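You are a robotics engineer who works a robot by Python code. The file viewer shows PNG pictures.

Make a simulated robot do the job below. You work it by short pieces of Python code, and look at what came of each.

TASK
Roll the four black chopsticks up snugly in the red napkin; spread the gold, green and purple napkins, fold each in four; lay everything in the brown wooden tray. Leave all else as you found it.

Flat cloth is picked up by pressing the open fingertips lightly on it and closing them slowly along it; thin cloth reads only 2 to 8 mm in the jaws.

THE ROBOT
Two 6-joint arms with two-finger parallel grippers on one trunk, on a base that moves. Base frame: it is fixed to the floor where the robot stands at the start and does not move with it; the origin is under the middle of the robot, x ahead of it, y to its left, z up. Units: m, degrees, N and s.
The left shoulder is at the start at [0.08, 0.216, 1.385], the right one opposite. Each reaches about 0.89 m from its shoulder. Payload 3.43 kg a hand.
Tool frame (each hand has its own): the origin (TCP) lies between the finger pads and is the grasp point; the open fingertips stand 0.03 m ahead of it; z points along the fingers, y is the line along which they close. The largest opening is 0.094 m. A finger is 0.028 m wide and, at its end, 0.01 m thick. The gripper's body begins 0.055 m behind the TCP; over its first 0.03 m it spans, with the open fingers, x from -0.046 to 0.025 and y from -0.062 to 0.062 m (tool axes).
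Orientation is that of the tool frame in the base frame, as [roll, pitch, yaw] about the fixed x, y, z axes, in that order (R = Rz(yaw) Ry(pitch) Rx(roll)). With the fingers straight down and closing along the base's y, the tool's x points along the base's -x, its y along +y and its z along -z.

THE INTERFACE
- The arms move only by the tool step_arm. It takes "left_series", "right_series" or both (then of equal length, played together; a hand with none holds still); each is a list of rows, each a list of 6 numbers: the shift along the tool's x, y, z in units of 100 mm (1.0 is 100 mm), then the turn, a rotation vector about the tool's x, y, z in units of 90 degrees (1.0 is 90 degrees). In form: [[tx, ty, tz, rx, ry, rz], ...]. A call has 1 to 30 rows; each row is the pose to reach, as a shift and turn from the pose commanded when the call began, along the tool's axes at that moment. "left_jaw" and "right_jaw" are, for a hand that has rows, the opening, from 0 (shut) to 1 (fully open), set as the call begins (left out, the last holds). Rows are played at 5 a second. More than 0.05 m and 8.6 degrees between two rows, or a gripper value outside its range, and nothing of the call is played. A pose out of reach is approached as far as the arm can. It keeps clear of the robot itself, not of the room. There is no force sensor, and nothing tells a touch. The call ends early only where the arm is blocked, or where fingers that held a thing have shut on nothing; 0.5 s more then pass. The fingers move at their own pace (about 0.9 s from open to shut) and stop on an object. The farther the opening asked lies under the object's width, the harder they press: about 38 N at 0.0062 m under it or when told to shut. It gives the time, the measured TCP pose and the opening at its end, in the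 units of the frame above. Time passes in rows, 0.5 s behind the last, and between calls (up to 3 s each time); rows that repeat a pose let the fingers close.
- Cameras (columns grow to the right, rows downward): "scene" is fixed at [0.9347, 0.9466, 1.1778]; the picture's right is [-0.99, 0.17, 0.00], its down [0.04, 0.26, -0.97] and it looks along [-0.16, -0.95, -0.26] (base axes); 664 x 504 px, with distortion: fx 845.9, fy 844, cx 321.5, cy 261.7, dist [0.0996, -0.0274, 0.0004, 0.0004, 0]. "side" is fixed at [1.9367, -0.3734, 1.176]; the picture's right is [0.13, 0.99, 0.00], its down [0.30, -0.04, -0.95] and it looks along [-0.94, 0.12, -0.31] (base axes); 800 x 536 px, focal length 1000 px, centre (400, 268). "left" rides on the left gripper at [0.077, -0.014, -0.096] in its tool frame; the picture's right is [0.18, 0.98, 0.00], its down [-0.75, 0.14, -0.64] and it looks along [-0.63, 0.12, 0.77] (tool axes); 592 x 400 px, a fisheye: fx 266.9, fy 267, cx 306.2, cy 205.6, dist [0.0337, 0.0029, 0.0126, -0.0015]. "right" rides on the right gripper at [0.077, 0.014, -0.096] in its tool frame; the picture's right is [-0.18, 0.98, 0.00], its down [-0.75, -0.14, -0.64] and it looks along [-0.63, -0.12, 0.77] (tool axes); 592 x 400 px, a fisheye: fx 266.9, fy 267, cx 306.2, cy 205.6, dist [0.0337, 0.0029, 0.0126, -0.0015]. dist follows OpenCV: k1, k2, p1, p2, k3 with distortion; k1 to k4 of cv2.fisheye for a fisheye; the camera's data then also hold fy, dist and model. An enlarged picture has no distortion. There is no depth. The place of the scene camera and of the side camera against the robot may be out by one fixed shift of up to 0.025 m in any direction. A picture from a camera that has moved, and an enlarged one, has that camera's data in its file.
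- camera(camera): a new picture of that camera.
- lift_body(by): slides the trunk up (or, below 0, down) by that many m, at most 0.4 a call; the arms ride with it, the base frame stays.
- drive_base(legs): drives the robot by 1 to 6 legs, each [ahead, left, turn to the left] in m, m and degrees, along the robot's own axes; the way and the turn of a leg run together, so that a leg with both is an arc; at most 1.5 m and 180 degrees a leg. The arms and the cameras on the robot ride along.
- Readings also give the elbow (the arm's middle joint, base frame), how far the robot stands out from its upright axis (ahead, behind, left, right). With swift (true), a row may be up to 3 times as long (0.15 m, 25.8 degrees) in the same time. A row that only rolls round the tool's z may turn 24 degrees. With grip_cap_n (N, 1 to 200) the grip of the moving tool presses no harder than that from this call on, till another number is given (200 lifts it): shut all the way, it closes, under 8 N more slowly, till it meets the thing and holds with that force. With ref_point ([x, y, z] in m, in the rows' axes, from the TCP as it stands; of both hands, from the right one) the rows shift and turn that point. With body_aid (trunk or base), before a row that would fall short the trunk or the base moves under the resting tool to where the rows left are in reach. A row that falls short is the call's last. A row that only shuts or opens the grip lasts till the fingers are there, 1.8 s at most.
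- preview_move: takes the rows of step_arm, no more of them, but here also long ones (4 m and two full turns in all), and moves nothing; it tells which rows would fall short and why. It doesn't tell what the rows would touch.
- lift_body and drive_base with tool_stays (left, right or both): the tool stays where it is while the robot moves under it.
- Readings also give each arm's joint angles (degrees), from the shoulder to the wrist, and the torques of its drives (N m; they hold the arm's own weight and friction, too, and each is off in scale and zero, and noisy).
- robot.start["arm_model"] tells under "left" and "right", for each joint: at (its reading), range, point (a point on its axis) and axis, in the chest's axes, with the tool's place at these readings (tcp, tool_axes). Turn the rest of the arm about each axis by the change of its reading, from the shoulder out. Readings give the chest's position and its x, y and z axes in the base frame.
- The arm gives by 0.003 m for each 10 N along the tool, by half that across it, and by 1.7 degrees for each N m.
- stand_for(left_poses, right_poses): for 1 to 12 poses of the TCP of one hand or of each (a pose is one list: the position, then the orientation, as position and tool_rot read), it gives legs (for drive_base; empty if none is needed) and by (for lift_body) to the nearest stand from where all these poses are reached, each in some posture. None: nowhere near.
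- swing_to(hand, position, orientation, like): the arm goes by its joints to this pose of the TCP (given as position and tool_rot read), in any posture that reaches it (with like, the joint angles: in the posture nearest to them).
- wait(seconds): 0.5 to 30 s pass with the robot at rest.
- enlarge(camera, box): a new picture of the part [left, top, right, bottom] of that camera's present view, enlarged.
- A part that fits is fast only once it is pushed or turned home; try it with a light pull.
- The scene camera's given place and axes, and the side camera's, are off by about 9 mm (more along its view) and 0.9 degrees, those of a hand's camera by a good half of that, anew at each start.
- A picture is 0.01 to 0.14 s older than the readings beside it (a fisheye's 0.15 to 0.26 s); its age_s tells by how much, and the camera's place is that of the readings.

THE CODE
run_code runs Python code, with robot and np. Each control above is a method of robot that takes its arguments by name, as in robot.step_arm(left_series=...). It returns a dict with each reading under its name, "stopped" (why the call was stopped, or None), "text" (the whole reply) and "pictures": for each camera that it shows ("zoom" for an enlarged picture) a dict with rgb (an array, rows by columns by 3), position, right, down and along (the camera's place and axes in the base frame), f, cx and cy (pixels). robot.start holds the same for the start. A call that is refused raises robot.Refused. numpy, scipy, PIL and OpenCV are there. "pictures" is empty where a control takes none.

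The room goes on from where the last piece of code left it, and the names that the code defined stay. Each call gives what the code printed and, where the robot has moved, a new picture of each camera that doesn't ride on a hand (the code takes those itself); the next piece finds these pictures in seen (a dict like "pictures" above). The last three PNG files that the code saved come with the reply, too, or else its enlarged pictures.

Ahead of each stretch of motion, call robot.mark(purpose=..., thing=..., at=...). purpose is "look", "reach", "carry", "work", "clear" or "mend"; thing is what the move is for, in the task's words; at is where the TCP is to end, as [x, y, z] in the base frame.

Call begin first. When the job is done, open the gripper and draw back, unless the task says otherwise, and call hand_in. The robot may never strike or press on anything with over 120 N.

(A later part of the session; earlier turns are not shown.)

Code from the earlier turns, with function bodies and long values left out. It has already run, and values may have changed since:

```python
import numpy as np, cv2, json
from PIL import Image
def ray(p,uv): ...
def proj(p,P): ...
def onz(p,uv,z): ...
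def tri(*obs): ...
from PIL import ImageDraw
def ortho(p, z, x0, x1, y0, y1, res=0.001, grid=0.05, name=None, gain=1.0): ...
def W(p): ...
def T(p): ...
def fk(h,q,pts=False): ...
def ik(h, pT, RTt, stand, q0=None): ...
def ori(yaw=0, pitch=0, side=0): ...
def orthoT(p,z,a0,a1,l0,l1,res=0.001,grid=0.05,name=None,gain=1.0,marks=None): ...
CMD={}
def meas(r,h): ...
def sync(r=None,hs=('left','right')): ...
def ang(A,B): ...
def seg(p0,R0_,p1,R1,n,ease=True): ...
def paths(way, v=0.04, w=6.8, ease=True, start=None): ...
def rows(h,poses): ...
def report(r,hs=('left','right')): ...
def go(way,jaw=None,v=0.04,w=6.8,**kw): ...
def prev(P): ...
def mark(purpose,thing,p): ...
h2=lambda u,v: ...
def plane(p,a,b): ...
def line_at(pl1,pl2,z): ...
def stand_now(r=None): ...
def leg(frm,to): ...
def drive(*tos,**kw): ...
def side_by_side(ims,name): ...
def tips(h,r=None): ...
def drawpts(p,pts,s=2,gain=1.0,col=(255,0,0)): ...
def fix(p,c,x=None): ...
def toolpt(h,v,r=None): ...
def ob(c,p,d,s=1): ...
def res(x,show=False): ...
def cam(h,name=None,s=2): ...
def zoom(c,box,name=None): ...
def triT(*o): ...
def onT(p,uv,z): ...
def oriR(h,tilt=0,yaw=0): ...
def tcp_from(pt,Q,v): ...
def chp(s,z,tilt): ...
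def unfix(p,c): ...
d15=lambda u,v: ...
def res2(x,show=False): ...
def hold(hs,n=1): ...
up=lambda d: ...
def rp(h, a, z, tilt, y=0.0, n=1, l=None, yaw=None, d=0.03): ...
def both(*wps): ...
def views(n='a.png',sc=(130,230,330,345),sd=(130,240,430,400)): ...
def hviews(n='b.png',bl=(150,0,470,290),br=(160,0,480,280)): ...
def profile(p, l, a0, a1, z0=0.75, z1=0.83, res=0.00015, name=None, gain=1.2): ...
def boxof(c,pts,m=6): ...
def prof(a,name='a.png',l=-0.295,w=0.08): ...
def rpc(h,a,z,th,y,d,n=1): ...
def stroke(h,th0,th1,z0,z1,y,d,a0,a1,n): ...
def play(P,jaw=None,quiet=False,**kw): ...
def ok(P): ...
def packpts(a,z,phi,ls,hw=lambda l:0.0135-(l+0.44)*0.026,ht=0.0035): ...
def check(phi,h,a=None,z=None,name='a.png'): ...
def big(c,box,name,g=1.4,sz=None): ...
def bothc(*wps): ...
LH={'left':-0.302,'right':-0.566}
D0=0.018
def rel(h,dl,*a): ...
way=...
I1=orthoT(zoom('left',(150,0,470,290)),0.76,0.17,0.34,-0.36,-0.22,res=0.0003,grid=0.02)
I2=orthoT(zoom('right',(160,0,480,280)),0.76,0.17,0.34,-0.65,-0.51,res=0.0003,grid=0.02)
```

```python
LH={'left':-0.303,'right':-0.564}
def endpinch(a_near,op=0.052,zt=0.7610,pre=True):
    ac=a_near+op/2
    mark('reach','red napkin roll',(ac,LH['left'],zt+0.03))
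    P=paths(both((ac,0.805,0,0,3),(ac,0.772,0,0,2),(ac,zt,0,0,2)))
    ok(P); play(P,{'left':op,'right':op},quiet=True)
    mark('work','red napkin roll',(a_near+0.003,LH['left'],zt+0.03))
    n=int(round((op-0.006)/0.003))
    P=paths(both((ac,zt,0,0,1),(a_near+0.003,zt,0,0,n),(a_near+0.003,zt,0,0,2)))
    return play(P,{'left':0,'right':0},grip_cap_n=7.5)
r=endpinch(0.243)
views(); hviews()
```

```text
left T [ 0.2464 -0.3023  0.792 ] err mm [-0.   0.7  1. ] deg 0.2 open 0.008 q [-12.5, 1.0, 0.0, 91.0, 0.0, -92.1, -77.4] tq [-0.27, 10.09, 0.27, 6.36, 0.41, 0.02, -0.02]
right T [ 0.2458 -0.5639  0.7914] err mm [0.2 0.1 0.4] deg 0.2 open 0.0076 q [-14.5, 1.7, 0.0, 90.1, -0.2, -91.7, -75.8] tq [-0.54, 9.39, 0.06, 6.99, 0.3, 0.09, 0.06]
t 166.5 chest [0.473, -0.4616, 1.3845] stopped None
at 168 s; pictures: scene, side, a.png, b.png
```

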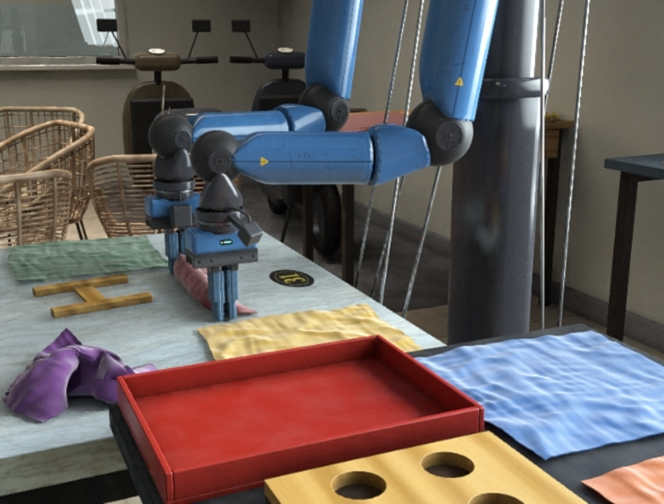

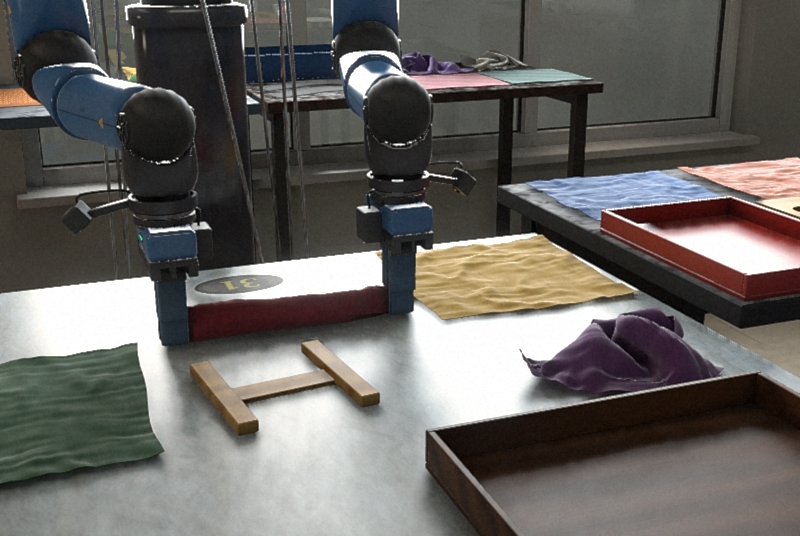

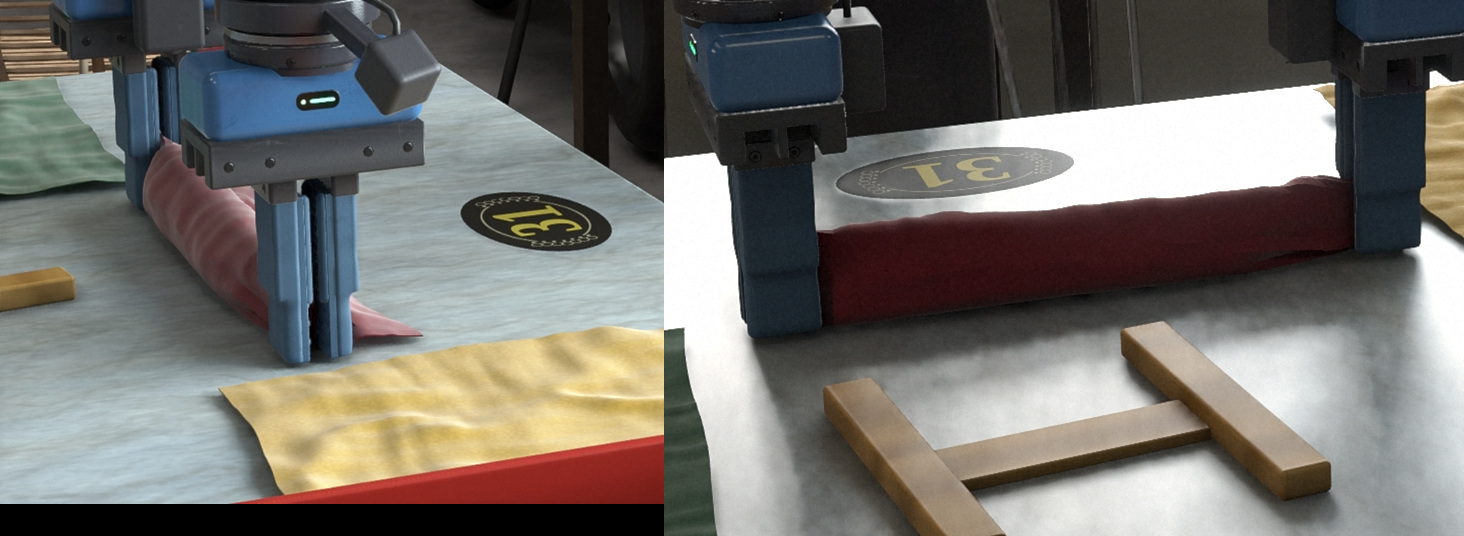

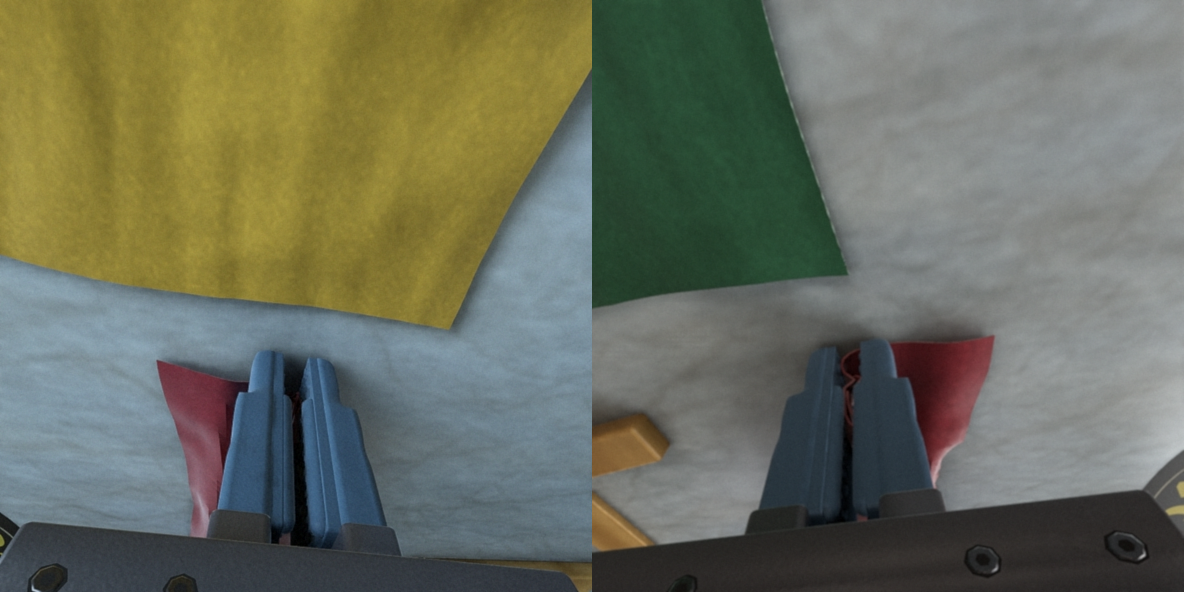

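```python
def do_stroke(a0,a1,th=62,z1=0.7865,n=11):
    mark('work','red napkin roll',(a1,LH['left'],z1))
    z0=0.7610+0.03-D0
    P={h:[CMD[h]]+stroke(h,0,th,z0,z1,0,D0,a0,a1,n) for h in LH}
    ok(P); return play(P,{'left':0,'right':0},grip_cap_n=18)
r=do_stroke(0.246,0.262)
views(); hviews()
```

```text
left T [ 0.2463 -0.3025  0.7945] err mm [-0.3  0.4 -0.5] deg 0.2 open 0.0064 q [-24.9, -21.2, 0.0, 91.3, -66.0, -24.5, -13.6] tq [-0.95, 3.41, 0.45, 7.43, -0.4, 1.09, 0.05]
right T [ 0.2448 -0.5641  0.7952] err mm [-0.8 -0.2  0.2] deg 0.2 open 0.0068 q [-27.7, -20.4, 0.0, 91.1, -65.6, -26.7, -13.2] tq [-0.75, 2.86, 0.22, 7.88, -0.54, 1.08, 0.09]
t 170.6 chest [0.473, -0.4617, 1.3845] stopped None
at 171 s; pictures: scene, side, a.png, b.png
```

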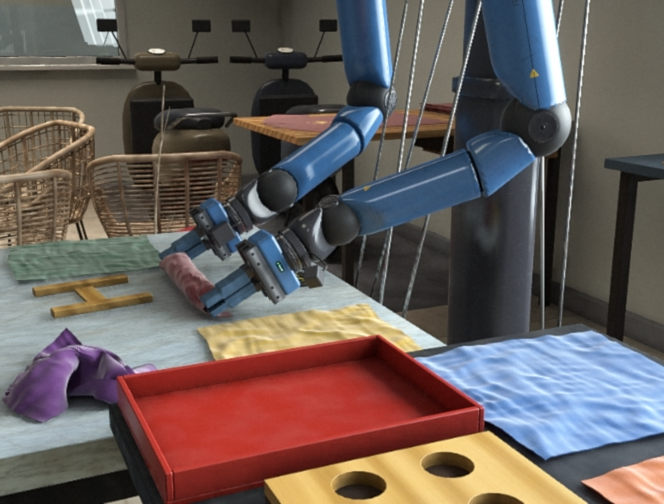

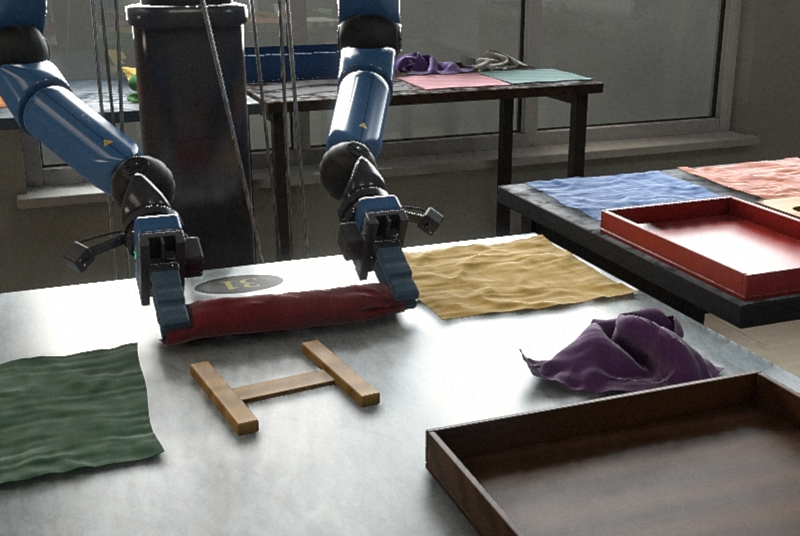

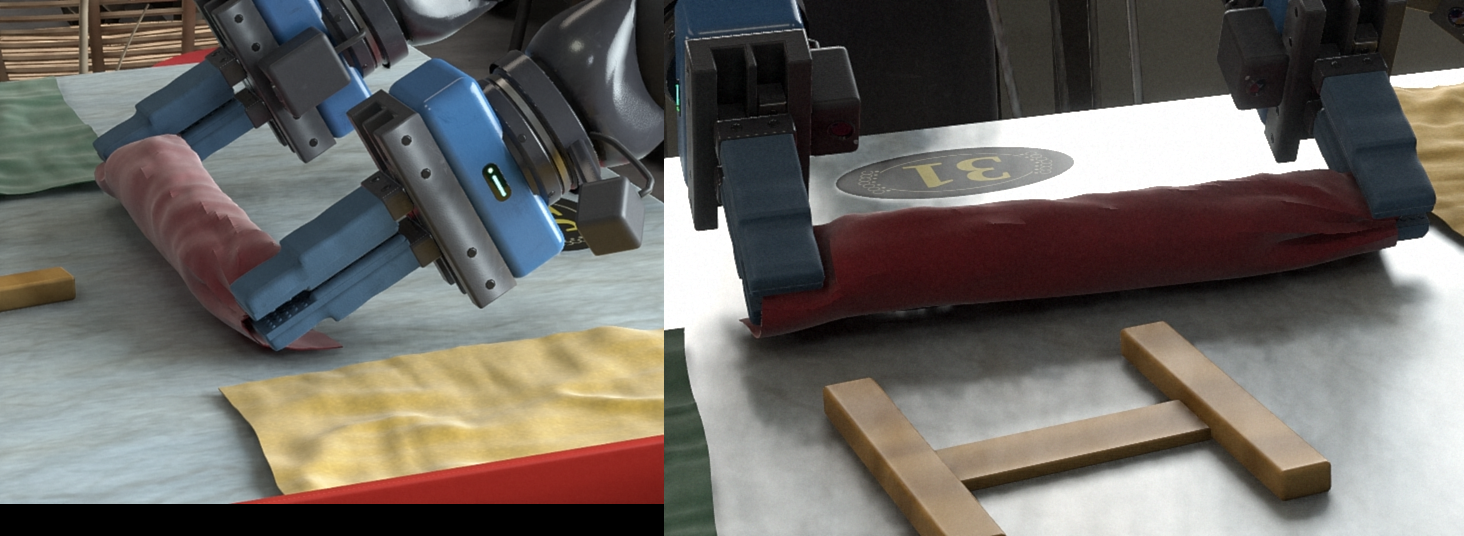

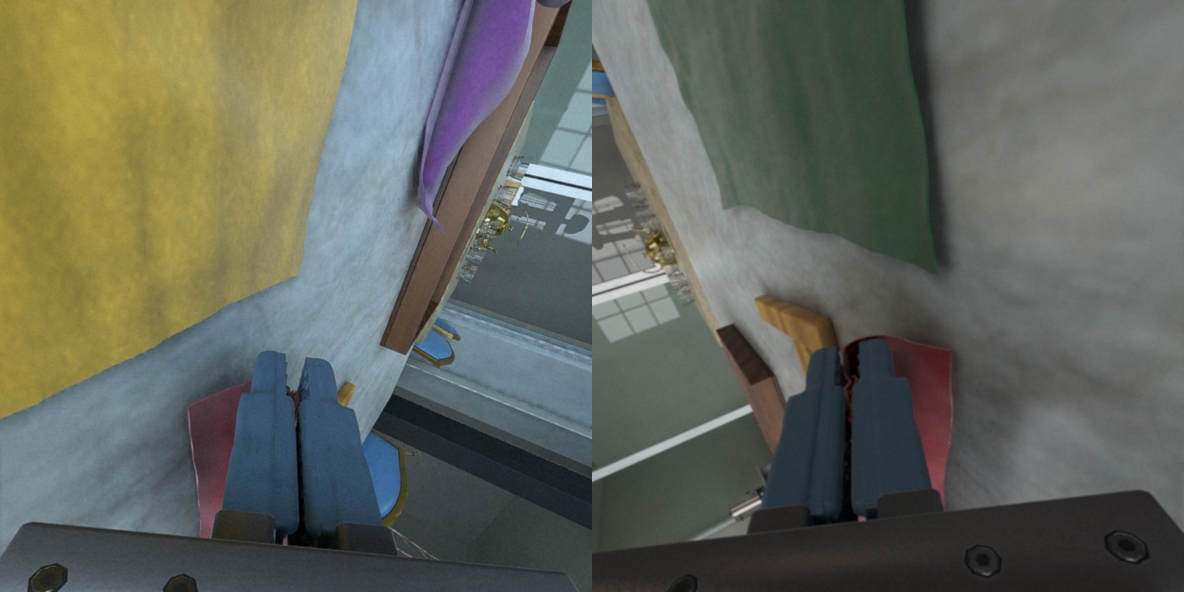

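```python
def release(aC,zC=0.7865,th=62,aN=0.26):
    mark('clear','red napkin roll',(aN,LH['left'],0.845))
    way={h:[rel(h,0,aC,zC,th,-0.003,D0,3),rel(h,0.002,aC,zC,th,-0.005,D0,2),rel(h,0.024,aC,zC,th,-0.005,D0,3),rel(h,0.024,aC-0.002,0.812,40,-0.003,D0,3),rel(h,0.008,aN,0.83,0,0,D0,4)] for h in LH}
    P=paths(way); ok(P); return play(P,{'left':0.016,'right':0.016})
r=release(0.262)
prof(0.25,'a.png')
I1=orthoT(zoom('left',(150,0,470,290)),0.76,0.17,0.34,-0.36,-0.22,res=0.0003,grid=0.02)
I2=orthoT(zoom('right',(160,0,480,280)),0.76,0.17,0.34,-0.65,-0.51,res=0.0003,grid=0.02)
side_by_side([np.array(I1),np.array(I2)],'b.png'); views('c.png')
```

```text
left T [ 0.2594 -0.295   0.8485] err mm [-1.1 -0.   0.5] deg 0.3 open 0.016 q [-11.1, 2.8, 0.0, 99.1, -0.2, -101.7, -78.8] tq [0.51, 11.31, 0.44, 6.71, -0.08, 0.08, 0.0]
right T [ 0.2592 -0.5717  0.8492] err mm [-0.4  0.3  1.2] deg 0.1 open 0.016 q [-12.8, 3.7, 0.0, 98.1, -0.1, -101.9, -77.5] tq [0.26, 9.7, -0.13, 7.43, -0.17, 0.14, 0.11]
t 174.8 chest [0.4723, -0.4618, 1.3845] stopped None
at 175 s; pictures: scene, side, a.png, b.png, c.png
```

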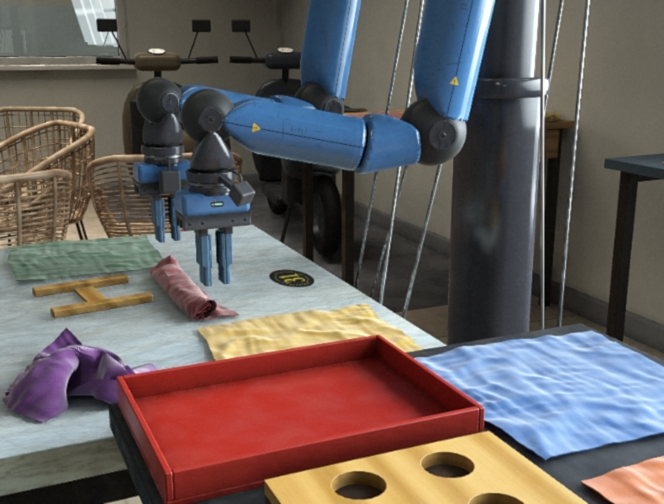

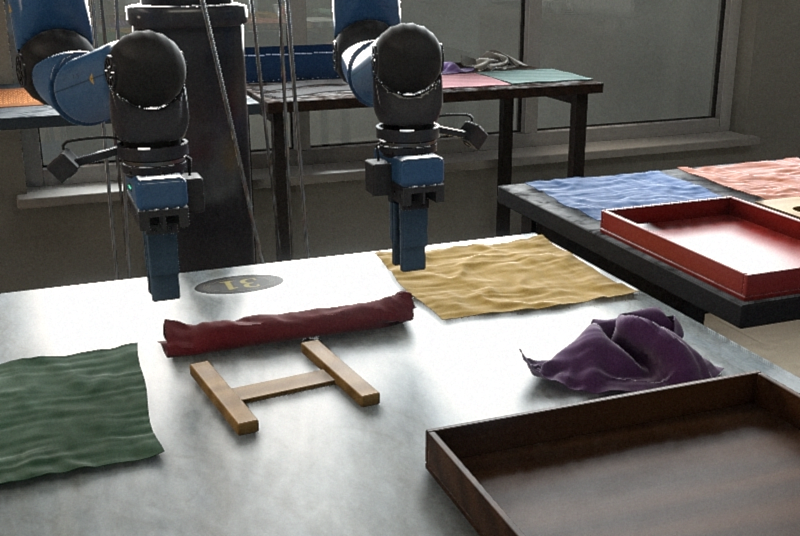

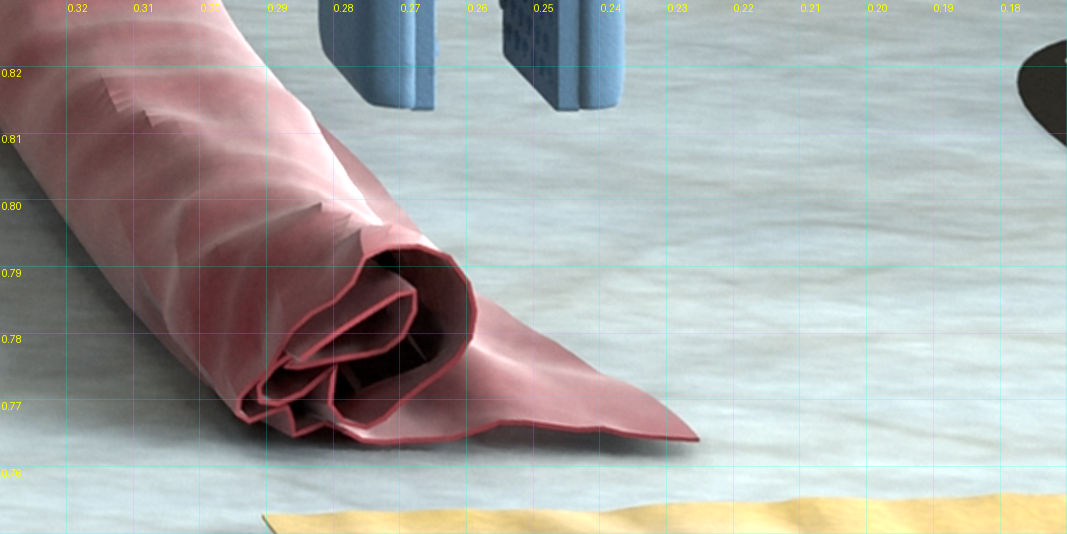

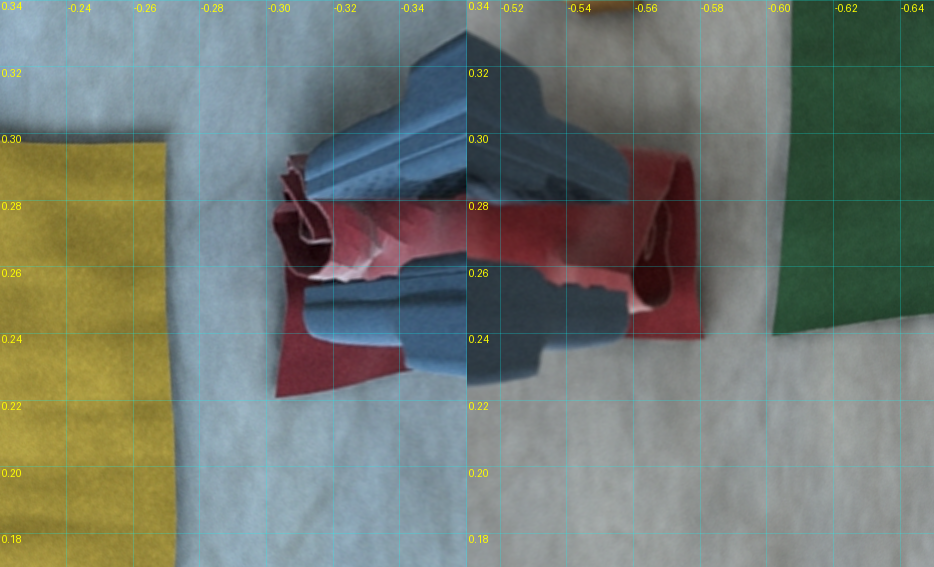

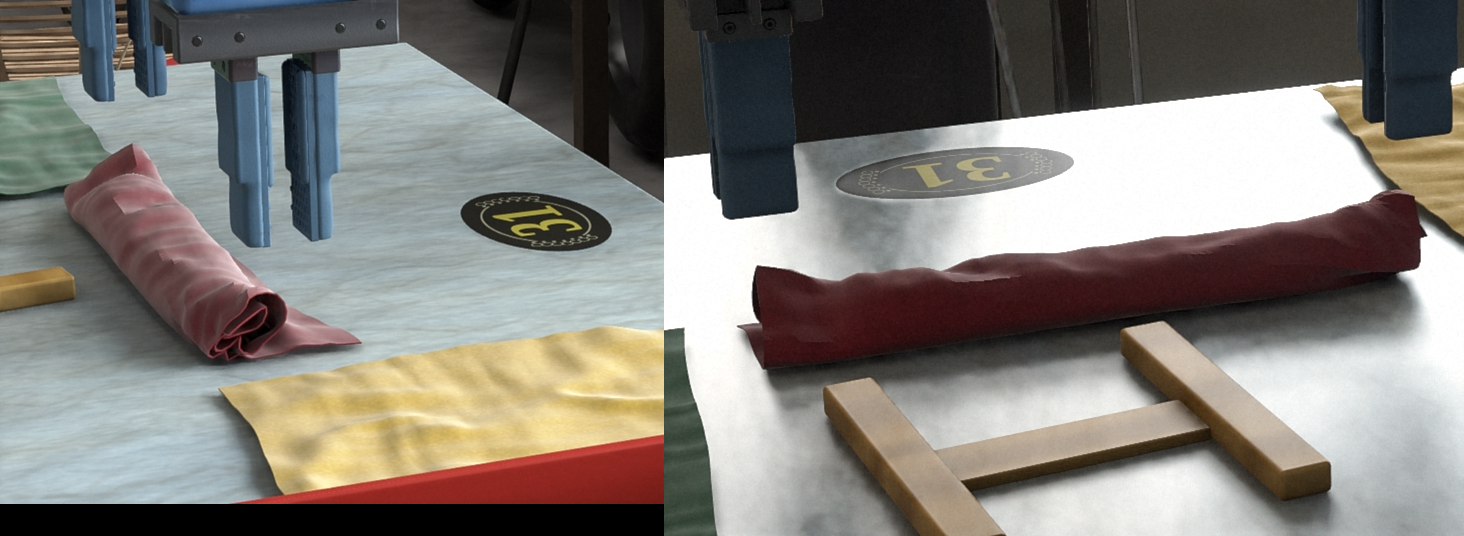

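```python
def frontal(p,a,l0,l1,z0=0.75,z1=0.81,res=0.00025,name=None,gain=1.5):
    ys=np.arange(l0,l1,res); zs=np.arange(z1,z0,-res)
    Z,Y=np.meshgrid(zs,ys,indexing='ij')
    uv=proj(p,W(np.stack([np.full(Y.size,a),Y.ravel(),Z.ravel()],1))).astype(np.float32)
    im=cv2.remap(p['rgb'],uv[:,0].reshape(Y.shape),uv[:,1].reshape(Y.shape),cv2.INTER_CUBIC)
    I=Image.fromarray(np.clip(im*gain,0,255).astype(np.uint8)); d=ImageDraw.Draw(I,'RGBA')
    for y in np.arange(np.ceil(l0/0.02)*0.02,l1,0.02):
        u=(y-l0)/res; d.line([(u,0),(u,I.height)],fill=(0,160,255,70)); d.text((u+1,2),'%.2f'%y,fill=(0,120,0,255))
    for z in np.arange(np.ceil(z0/0.01)*0.01,z1,0.01):
        v=(z1-z)/res; d.line([(0,v),(I.width,v)],fill=(0,160,255,70)); d.text((2,v),'%.2f'%z,fill=(0,120,0,255))
    if name: I.save(name)
    return I
p=zoom('side',(140,250,440,400)); frontal(p,0.275,-0.60,-0.28,z0=0.74,z1=0.83,name='a.png')
big('scene',(135,240,255,335),'b.png',1.1)
pl=cam('left'); pr=cam('right')
side_by_side([zoom('left',(200,120,420,340))['rgb'],zoom('right',(200,120,420,340))['rgb']],'c.png')
```

```text
at 175 s; pictures: a.png, b.png, c.png
```

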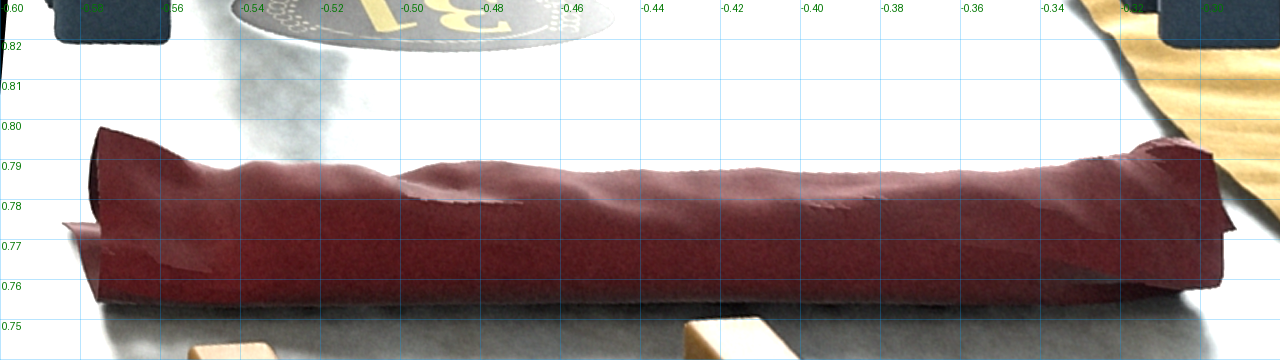

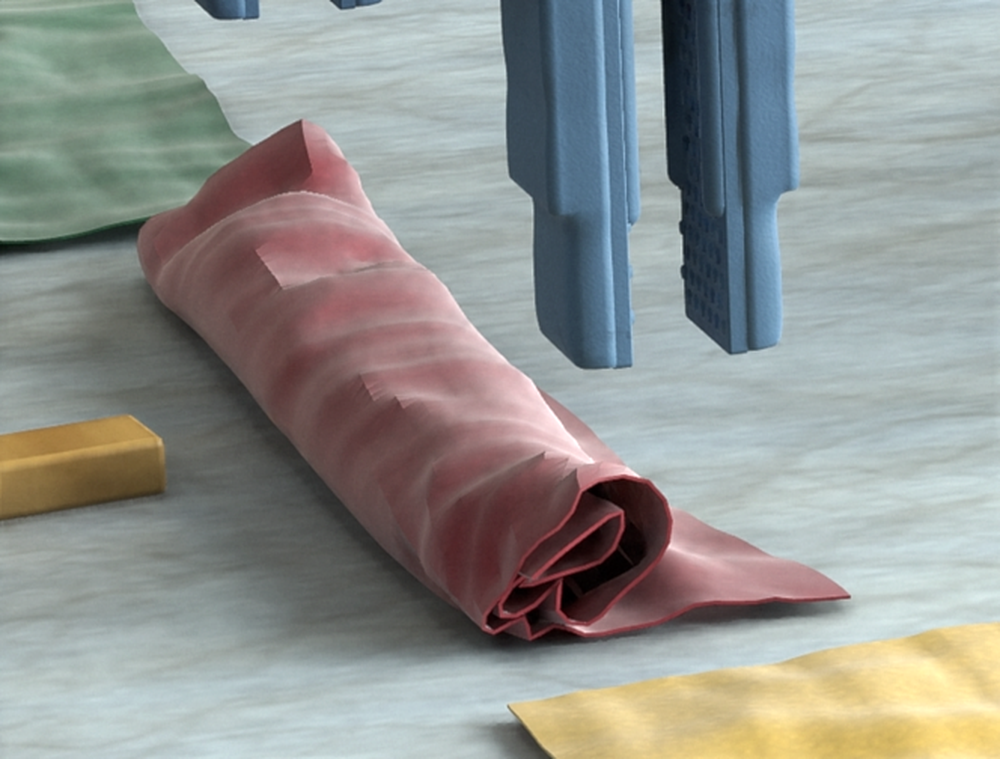

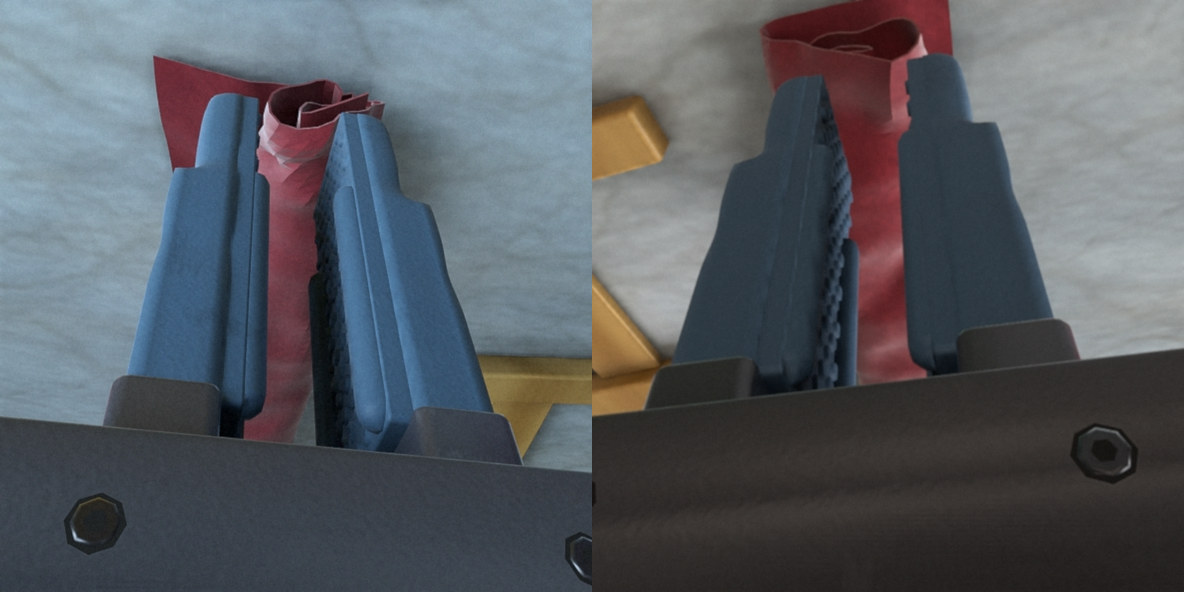

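```python
LR={'left':-0.345,'right':-0.528}
def tips(*wps): return {h:[rp(h,a,z,0,0,n,l=LR[h]) for a,z,n in wps] for h in LR}
mark('reach','red napkin roll',(0.289,LR['left'],0.81))
P=paths(tips((0.289,0.797,3),(0.289,0.780,3))); ok(P); play(P,{'left':0.014,'right':0.014})
mark('work','red napkin roll',(0.225,LR['left'],0.81))
P=paths(tips((0.262,0.780,6))); ok(P); r=play(P)
views('c.png'); prof(0.25,'a.png')
```

```text
left T [ 0.2891 -0.3449  0.8103] err mm [-0.2  0.1  0.3] deg 0.3 open 0.0132 q [-17.0, 9.2, 0.0, 84.4, -0.2, -93.4, -72.8] tq [0.69, 12.32, 0.51, 7.03, 0.0, 0.0, -0.01]
right T [ 0.2894 -0.5276  0.811 ] err mm [0.7 0.4 1. ] deg 0.1 open 0.0128 q [-17.9, 10.0, 0.0, 83.5, -0.1, -93.5, -72.4] tq [0.31, 11.74, 0.06, 7.46, -0.13, -0.06, 0.04]
t 176.5 chest [0.4734, -0.4616, 1.3845] stopped None
left T [ 0.2616 -0.3453  0.8103] err mm [-0.7 -0.3  0.3] deg 0.4 open 0.0132 q [-18.3, 5.0, 0.0, 89.6, -0.3, -94.4, -71.5] tq [0.99, 11.72, 0.19, 6.35, 0.02, 0.04, -0.02]
right T [ 0.2615 -0.5281  0.8106] err mm [-0.1 -0.1  0.6] deg 0.1 open 0.0128 q [-19.0, 5.6, 0.0, 88.9, -0.1, -94.5, -71.2] tq [0.25, 11.11, 0.03, 6.88, -0.11, 0.02, 0.04]
t 178.1 chest [0.4728, -0.4617, 1.3845] stopped None
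at 178 s; pictures: scene, side, c.png, a.png
```

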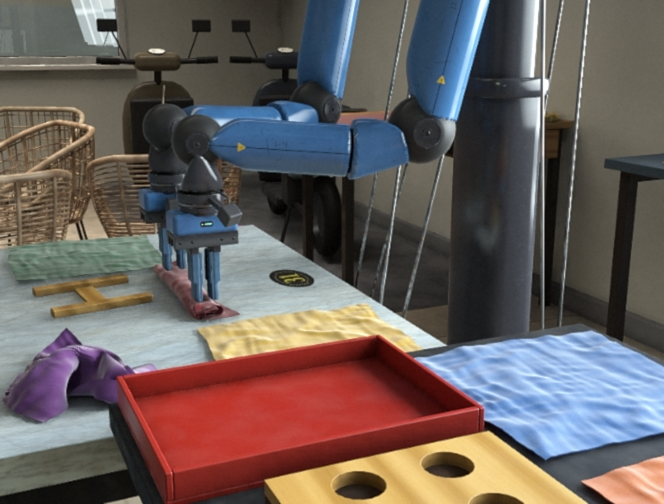

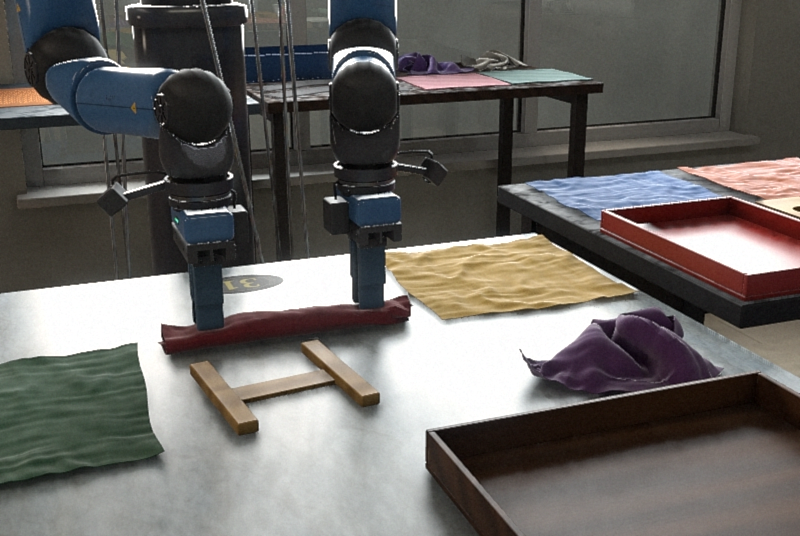

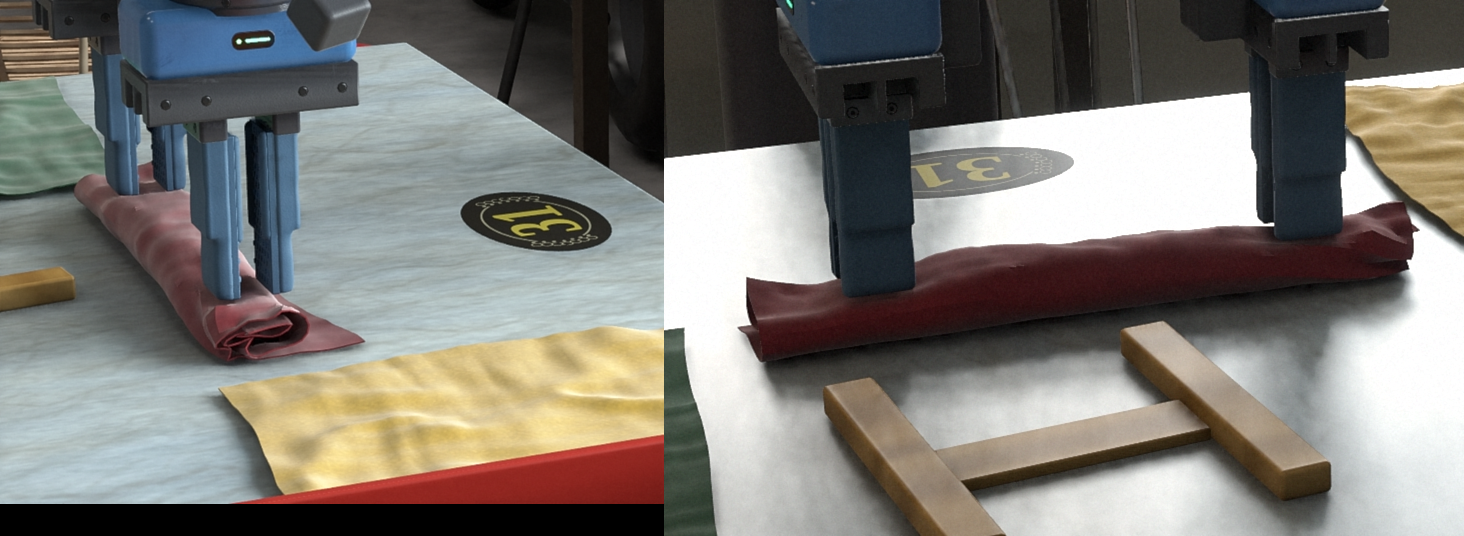

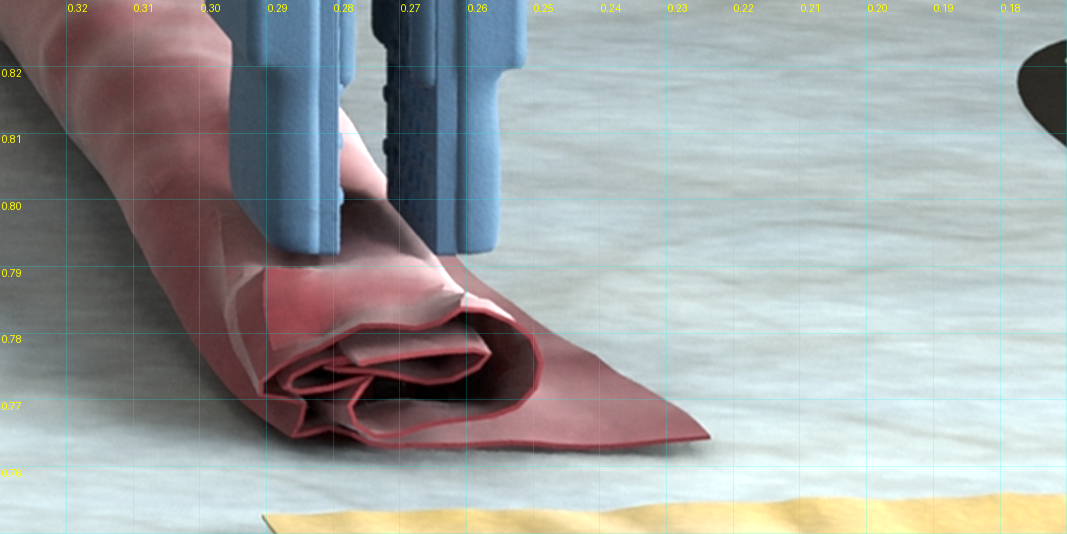

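```python
P=paths(tips((0.260,0.7765,2),(0.238,0.7760,5))); ok(P); r=play(P)
views('c.png'); prof(0.25,'a.png')
```

```text
left T [ 0.2375 -0.3445  0.8064] err mm [-0.8  0.5  0.4] deg 0.4 open 0.0132 q [-19.4, 1.3, 0.0, 93.2, -0.3, -94.4, -70.4] tq [0.55, 10.55, 0.18, 6.42, -0.04, 0.04, 0.02]
right T [ 0.2373 -0.5274  0.8067] err mm [-0.3  0.6  0.7] deg 0.2 open 0.0128 q [-20.3, 2.0, 0.0, 92.5, -0.2, -94.5, -69.9] tq [0.44, 9.71, 0.18, 6.71, -0.09, -0.02, 0.01]
t 179.9 chest [0.4726, -0.4617, 1.3845] stopped None
at 180 s; pictures: scene, side, c.png, a.png
```

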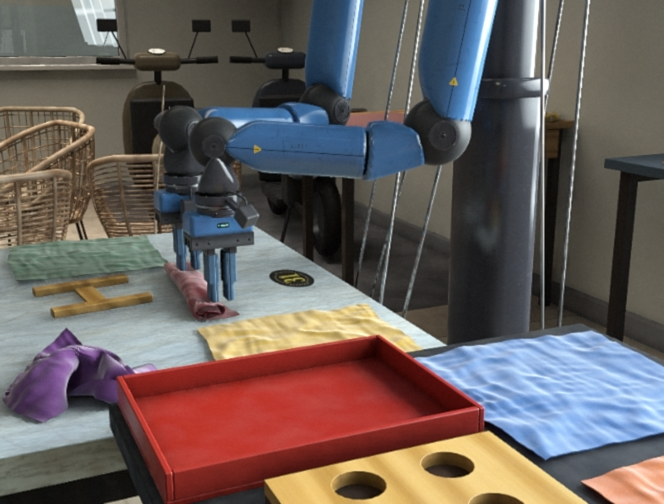

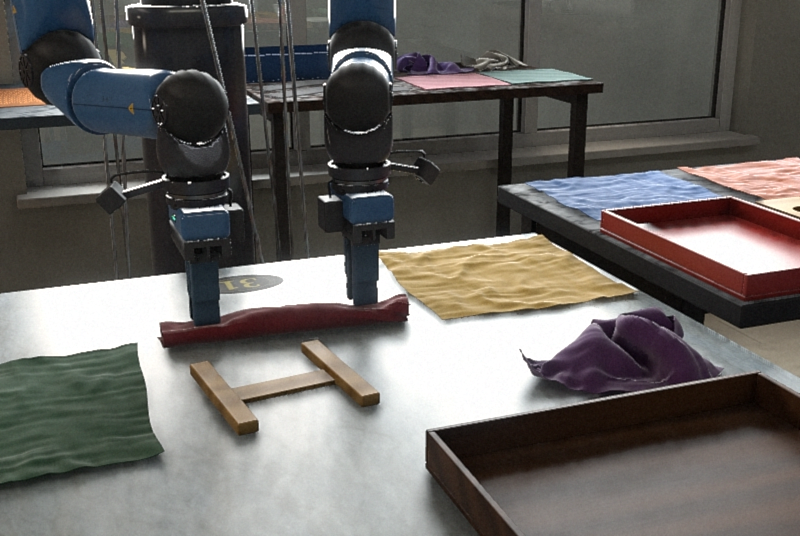

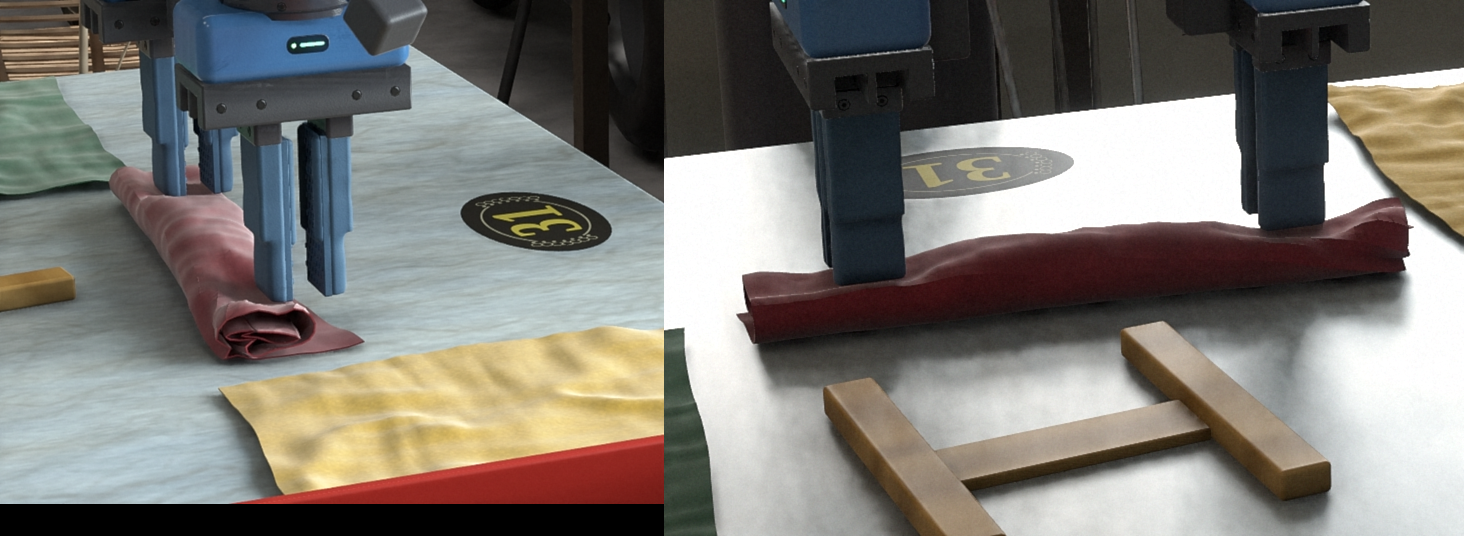

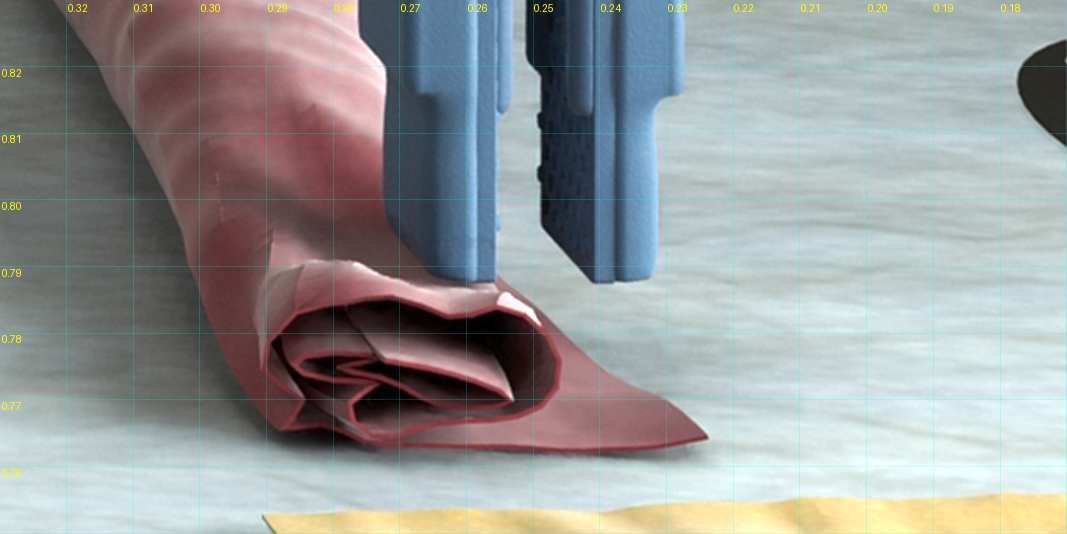

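```python
I1=orthoT(zoom('left',(150,0,470,290)),0.76,0.17,0.34,-0.40,-0.26,res=0.0003,grid=0.02)
I2=orthoT(zoom('right',(160,0,480,280)),0.76,0.17,0.34,-0.61,-0.47,res=0.0003,grid=0.02)
side_by_side([np.array(I1),np.array(I2)],'b.png'); hviews('a.png')
p=zoom('side',(140,250,440,400)); frontal(p,0.265,-0.60,-0.28,z0=0.74,z1=0.83,name='c.png')
```

```text
at 180 s; pictures: b.png, a.png, c.png
```

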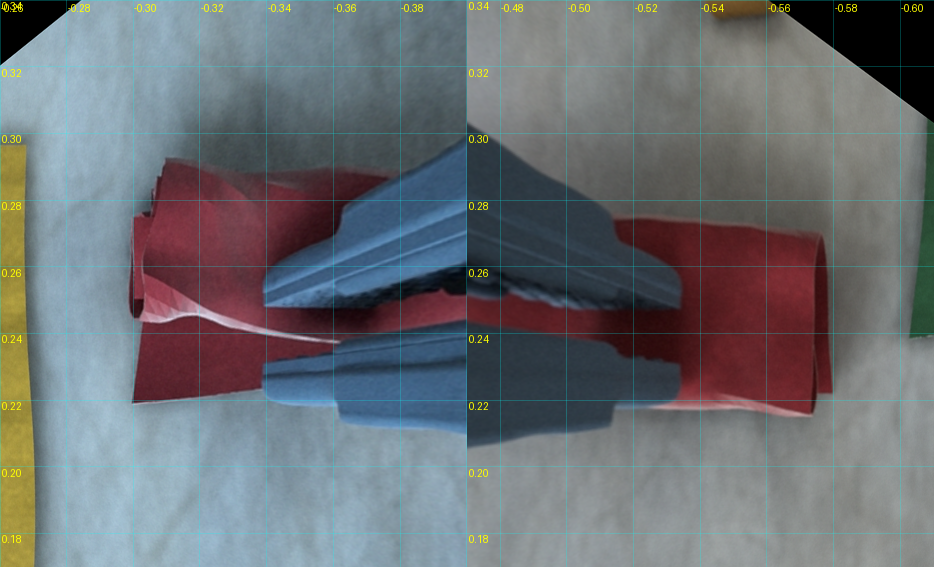

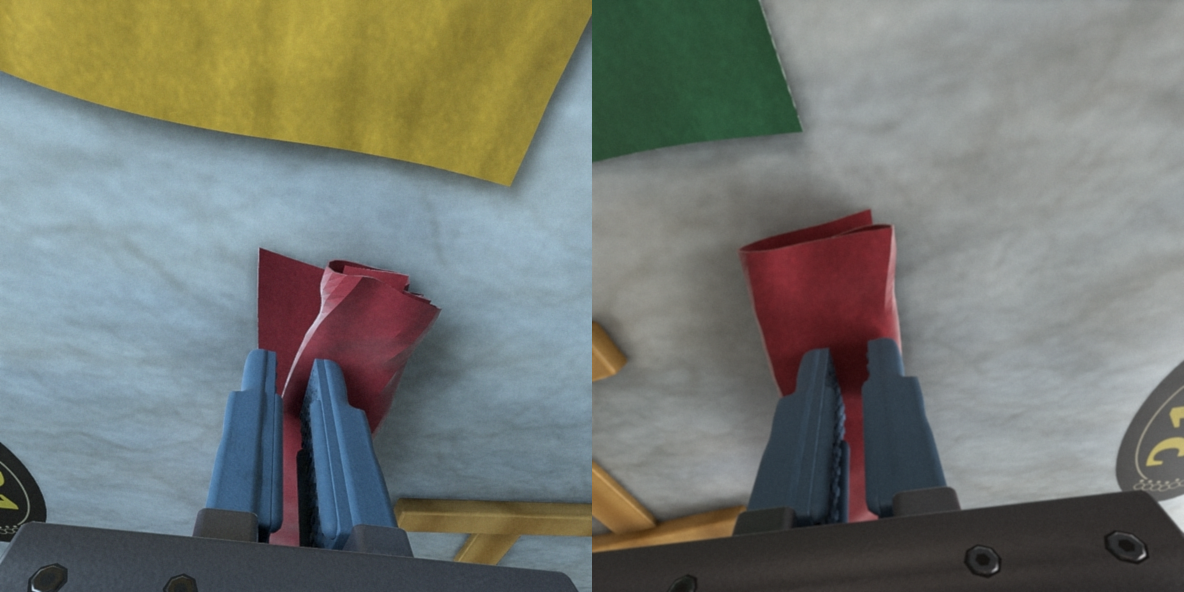

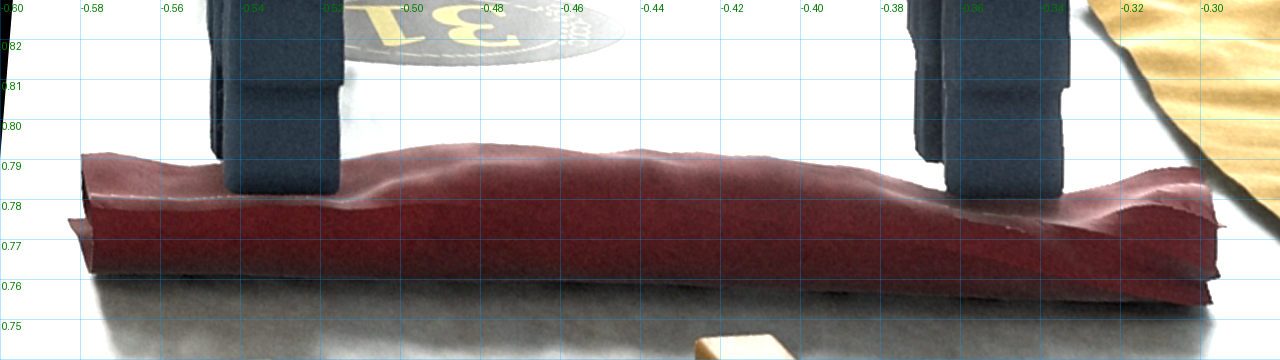

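```python
LR['left']=-0.332
mark('work','red napkin roll',(0.235,LR['left'],0.803))
f=lambda a,z,n:rp('left',a,z,0,0,n,l=LR['left'])
P=paths({'left':[f(0.240,0.794,2),f(0.290,0.796,3),f(0.292,0.7735,3)]}); ok(P); play(P)
P=paths({'left':[f(0.258,0.7730,7)],'right':[rp('right',0.224,0.776,0,0,7,l=LR['right'])]}); ok(P); r=play(P)
views('c.png'); prof(0.25,'a.png'); hviews('b.png')
```

```text
left T [ 0.292  -0.3319  0.8037] err mm [-0.3  0.1  0.2] deg 0.3 open 0.0132 q [-15.2, 9.1, 0.0, 83.2, -0.2, -92.2, -74.7] tq [0.67, 12.15, 0.3, 6.94, -0.04, 0.07, 0.04]
t 181.8 chest [0.4731, -0.4616, 1.3845] stopped None
left T [ 0.2577 -0.3322  0.8037] err mm [-0.6 -0.2  0.7] deg 0.4 open 0.0132 q [-16.6, 3.8, 0.0, 89.9, -0.3, -93.5, -73.2] tq [1.07, 10.63, 0.36, 6.72, 0.05, -0.06, -0.04]
right T [ 0.2232 -0.5279  0.8069] err mm [-0.4  0.1  0.9] deg 0.2 open 0.0128 q [-21.0, -0.1, 0.0, 95.0, -0.2, -94.9, -69.2] tq [0.07, 8.58, 0.09, 6.96, -0.1, -0.02, 0.07]
t 183.7 chest [0.473, -0.4617, 1.3845] stopped None
at 184 s; pictures: scene, side, c.png, a.png, b.png
```

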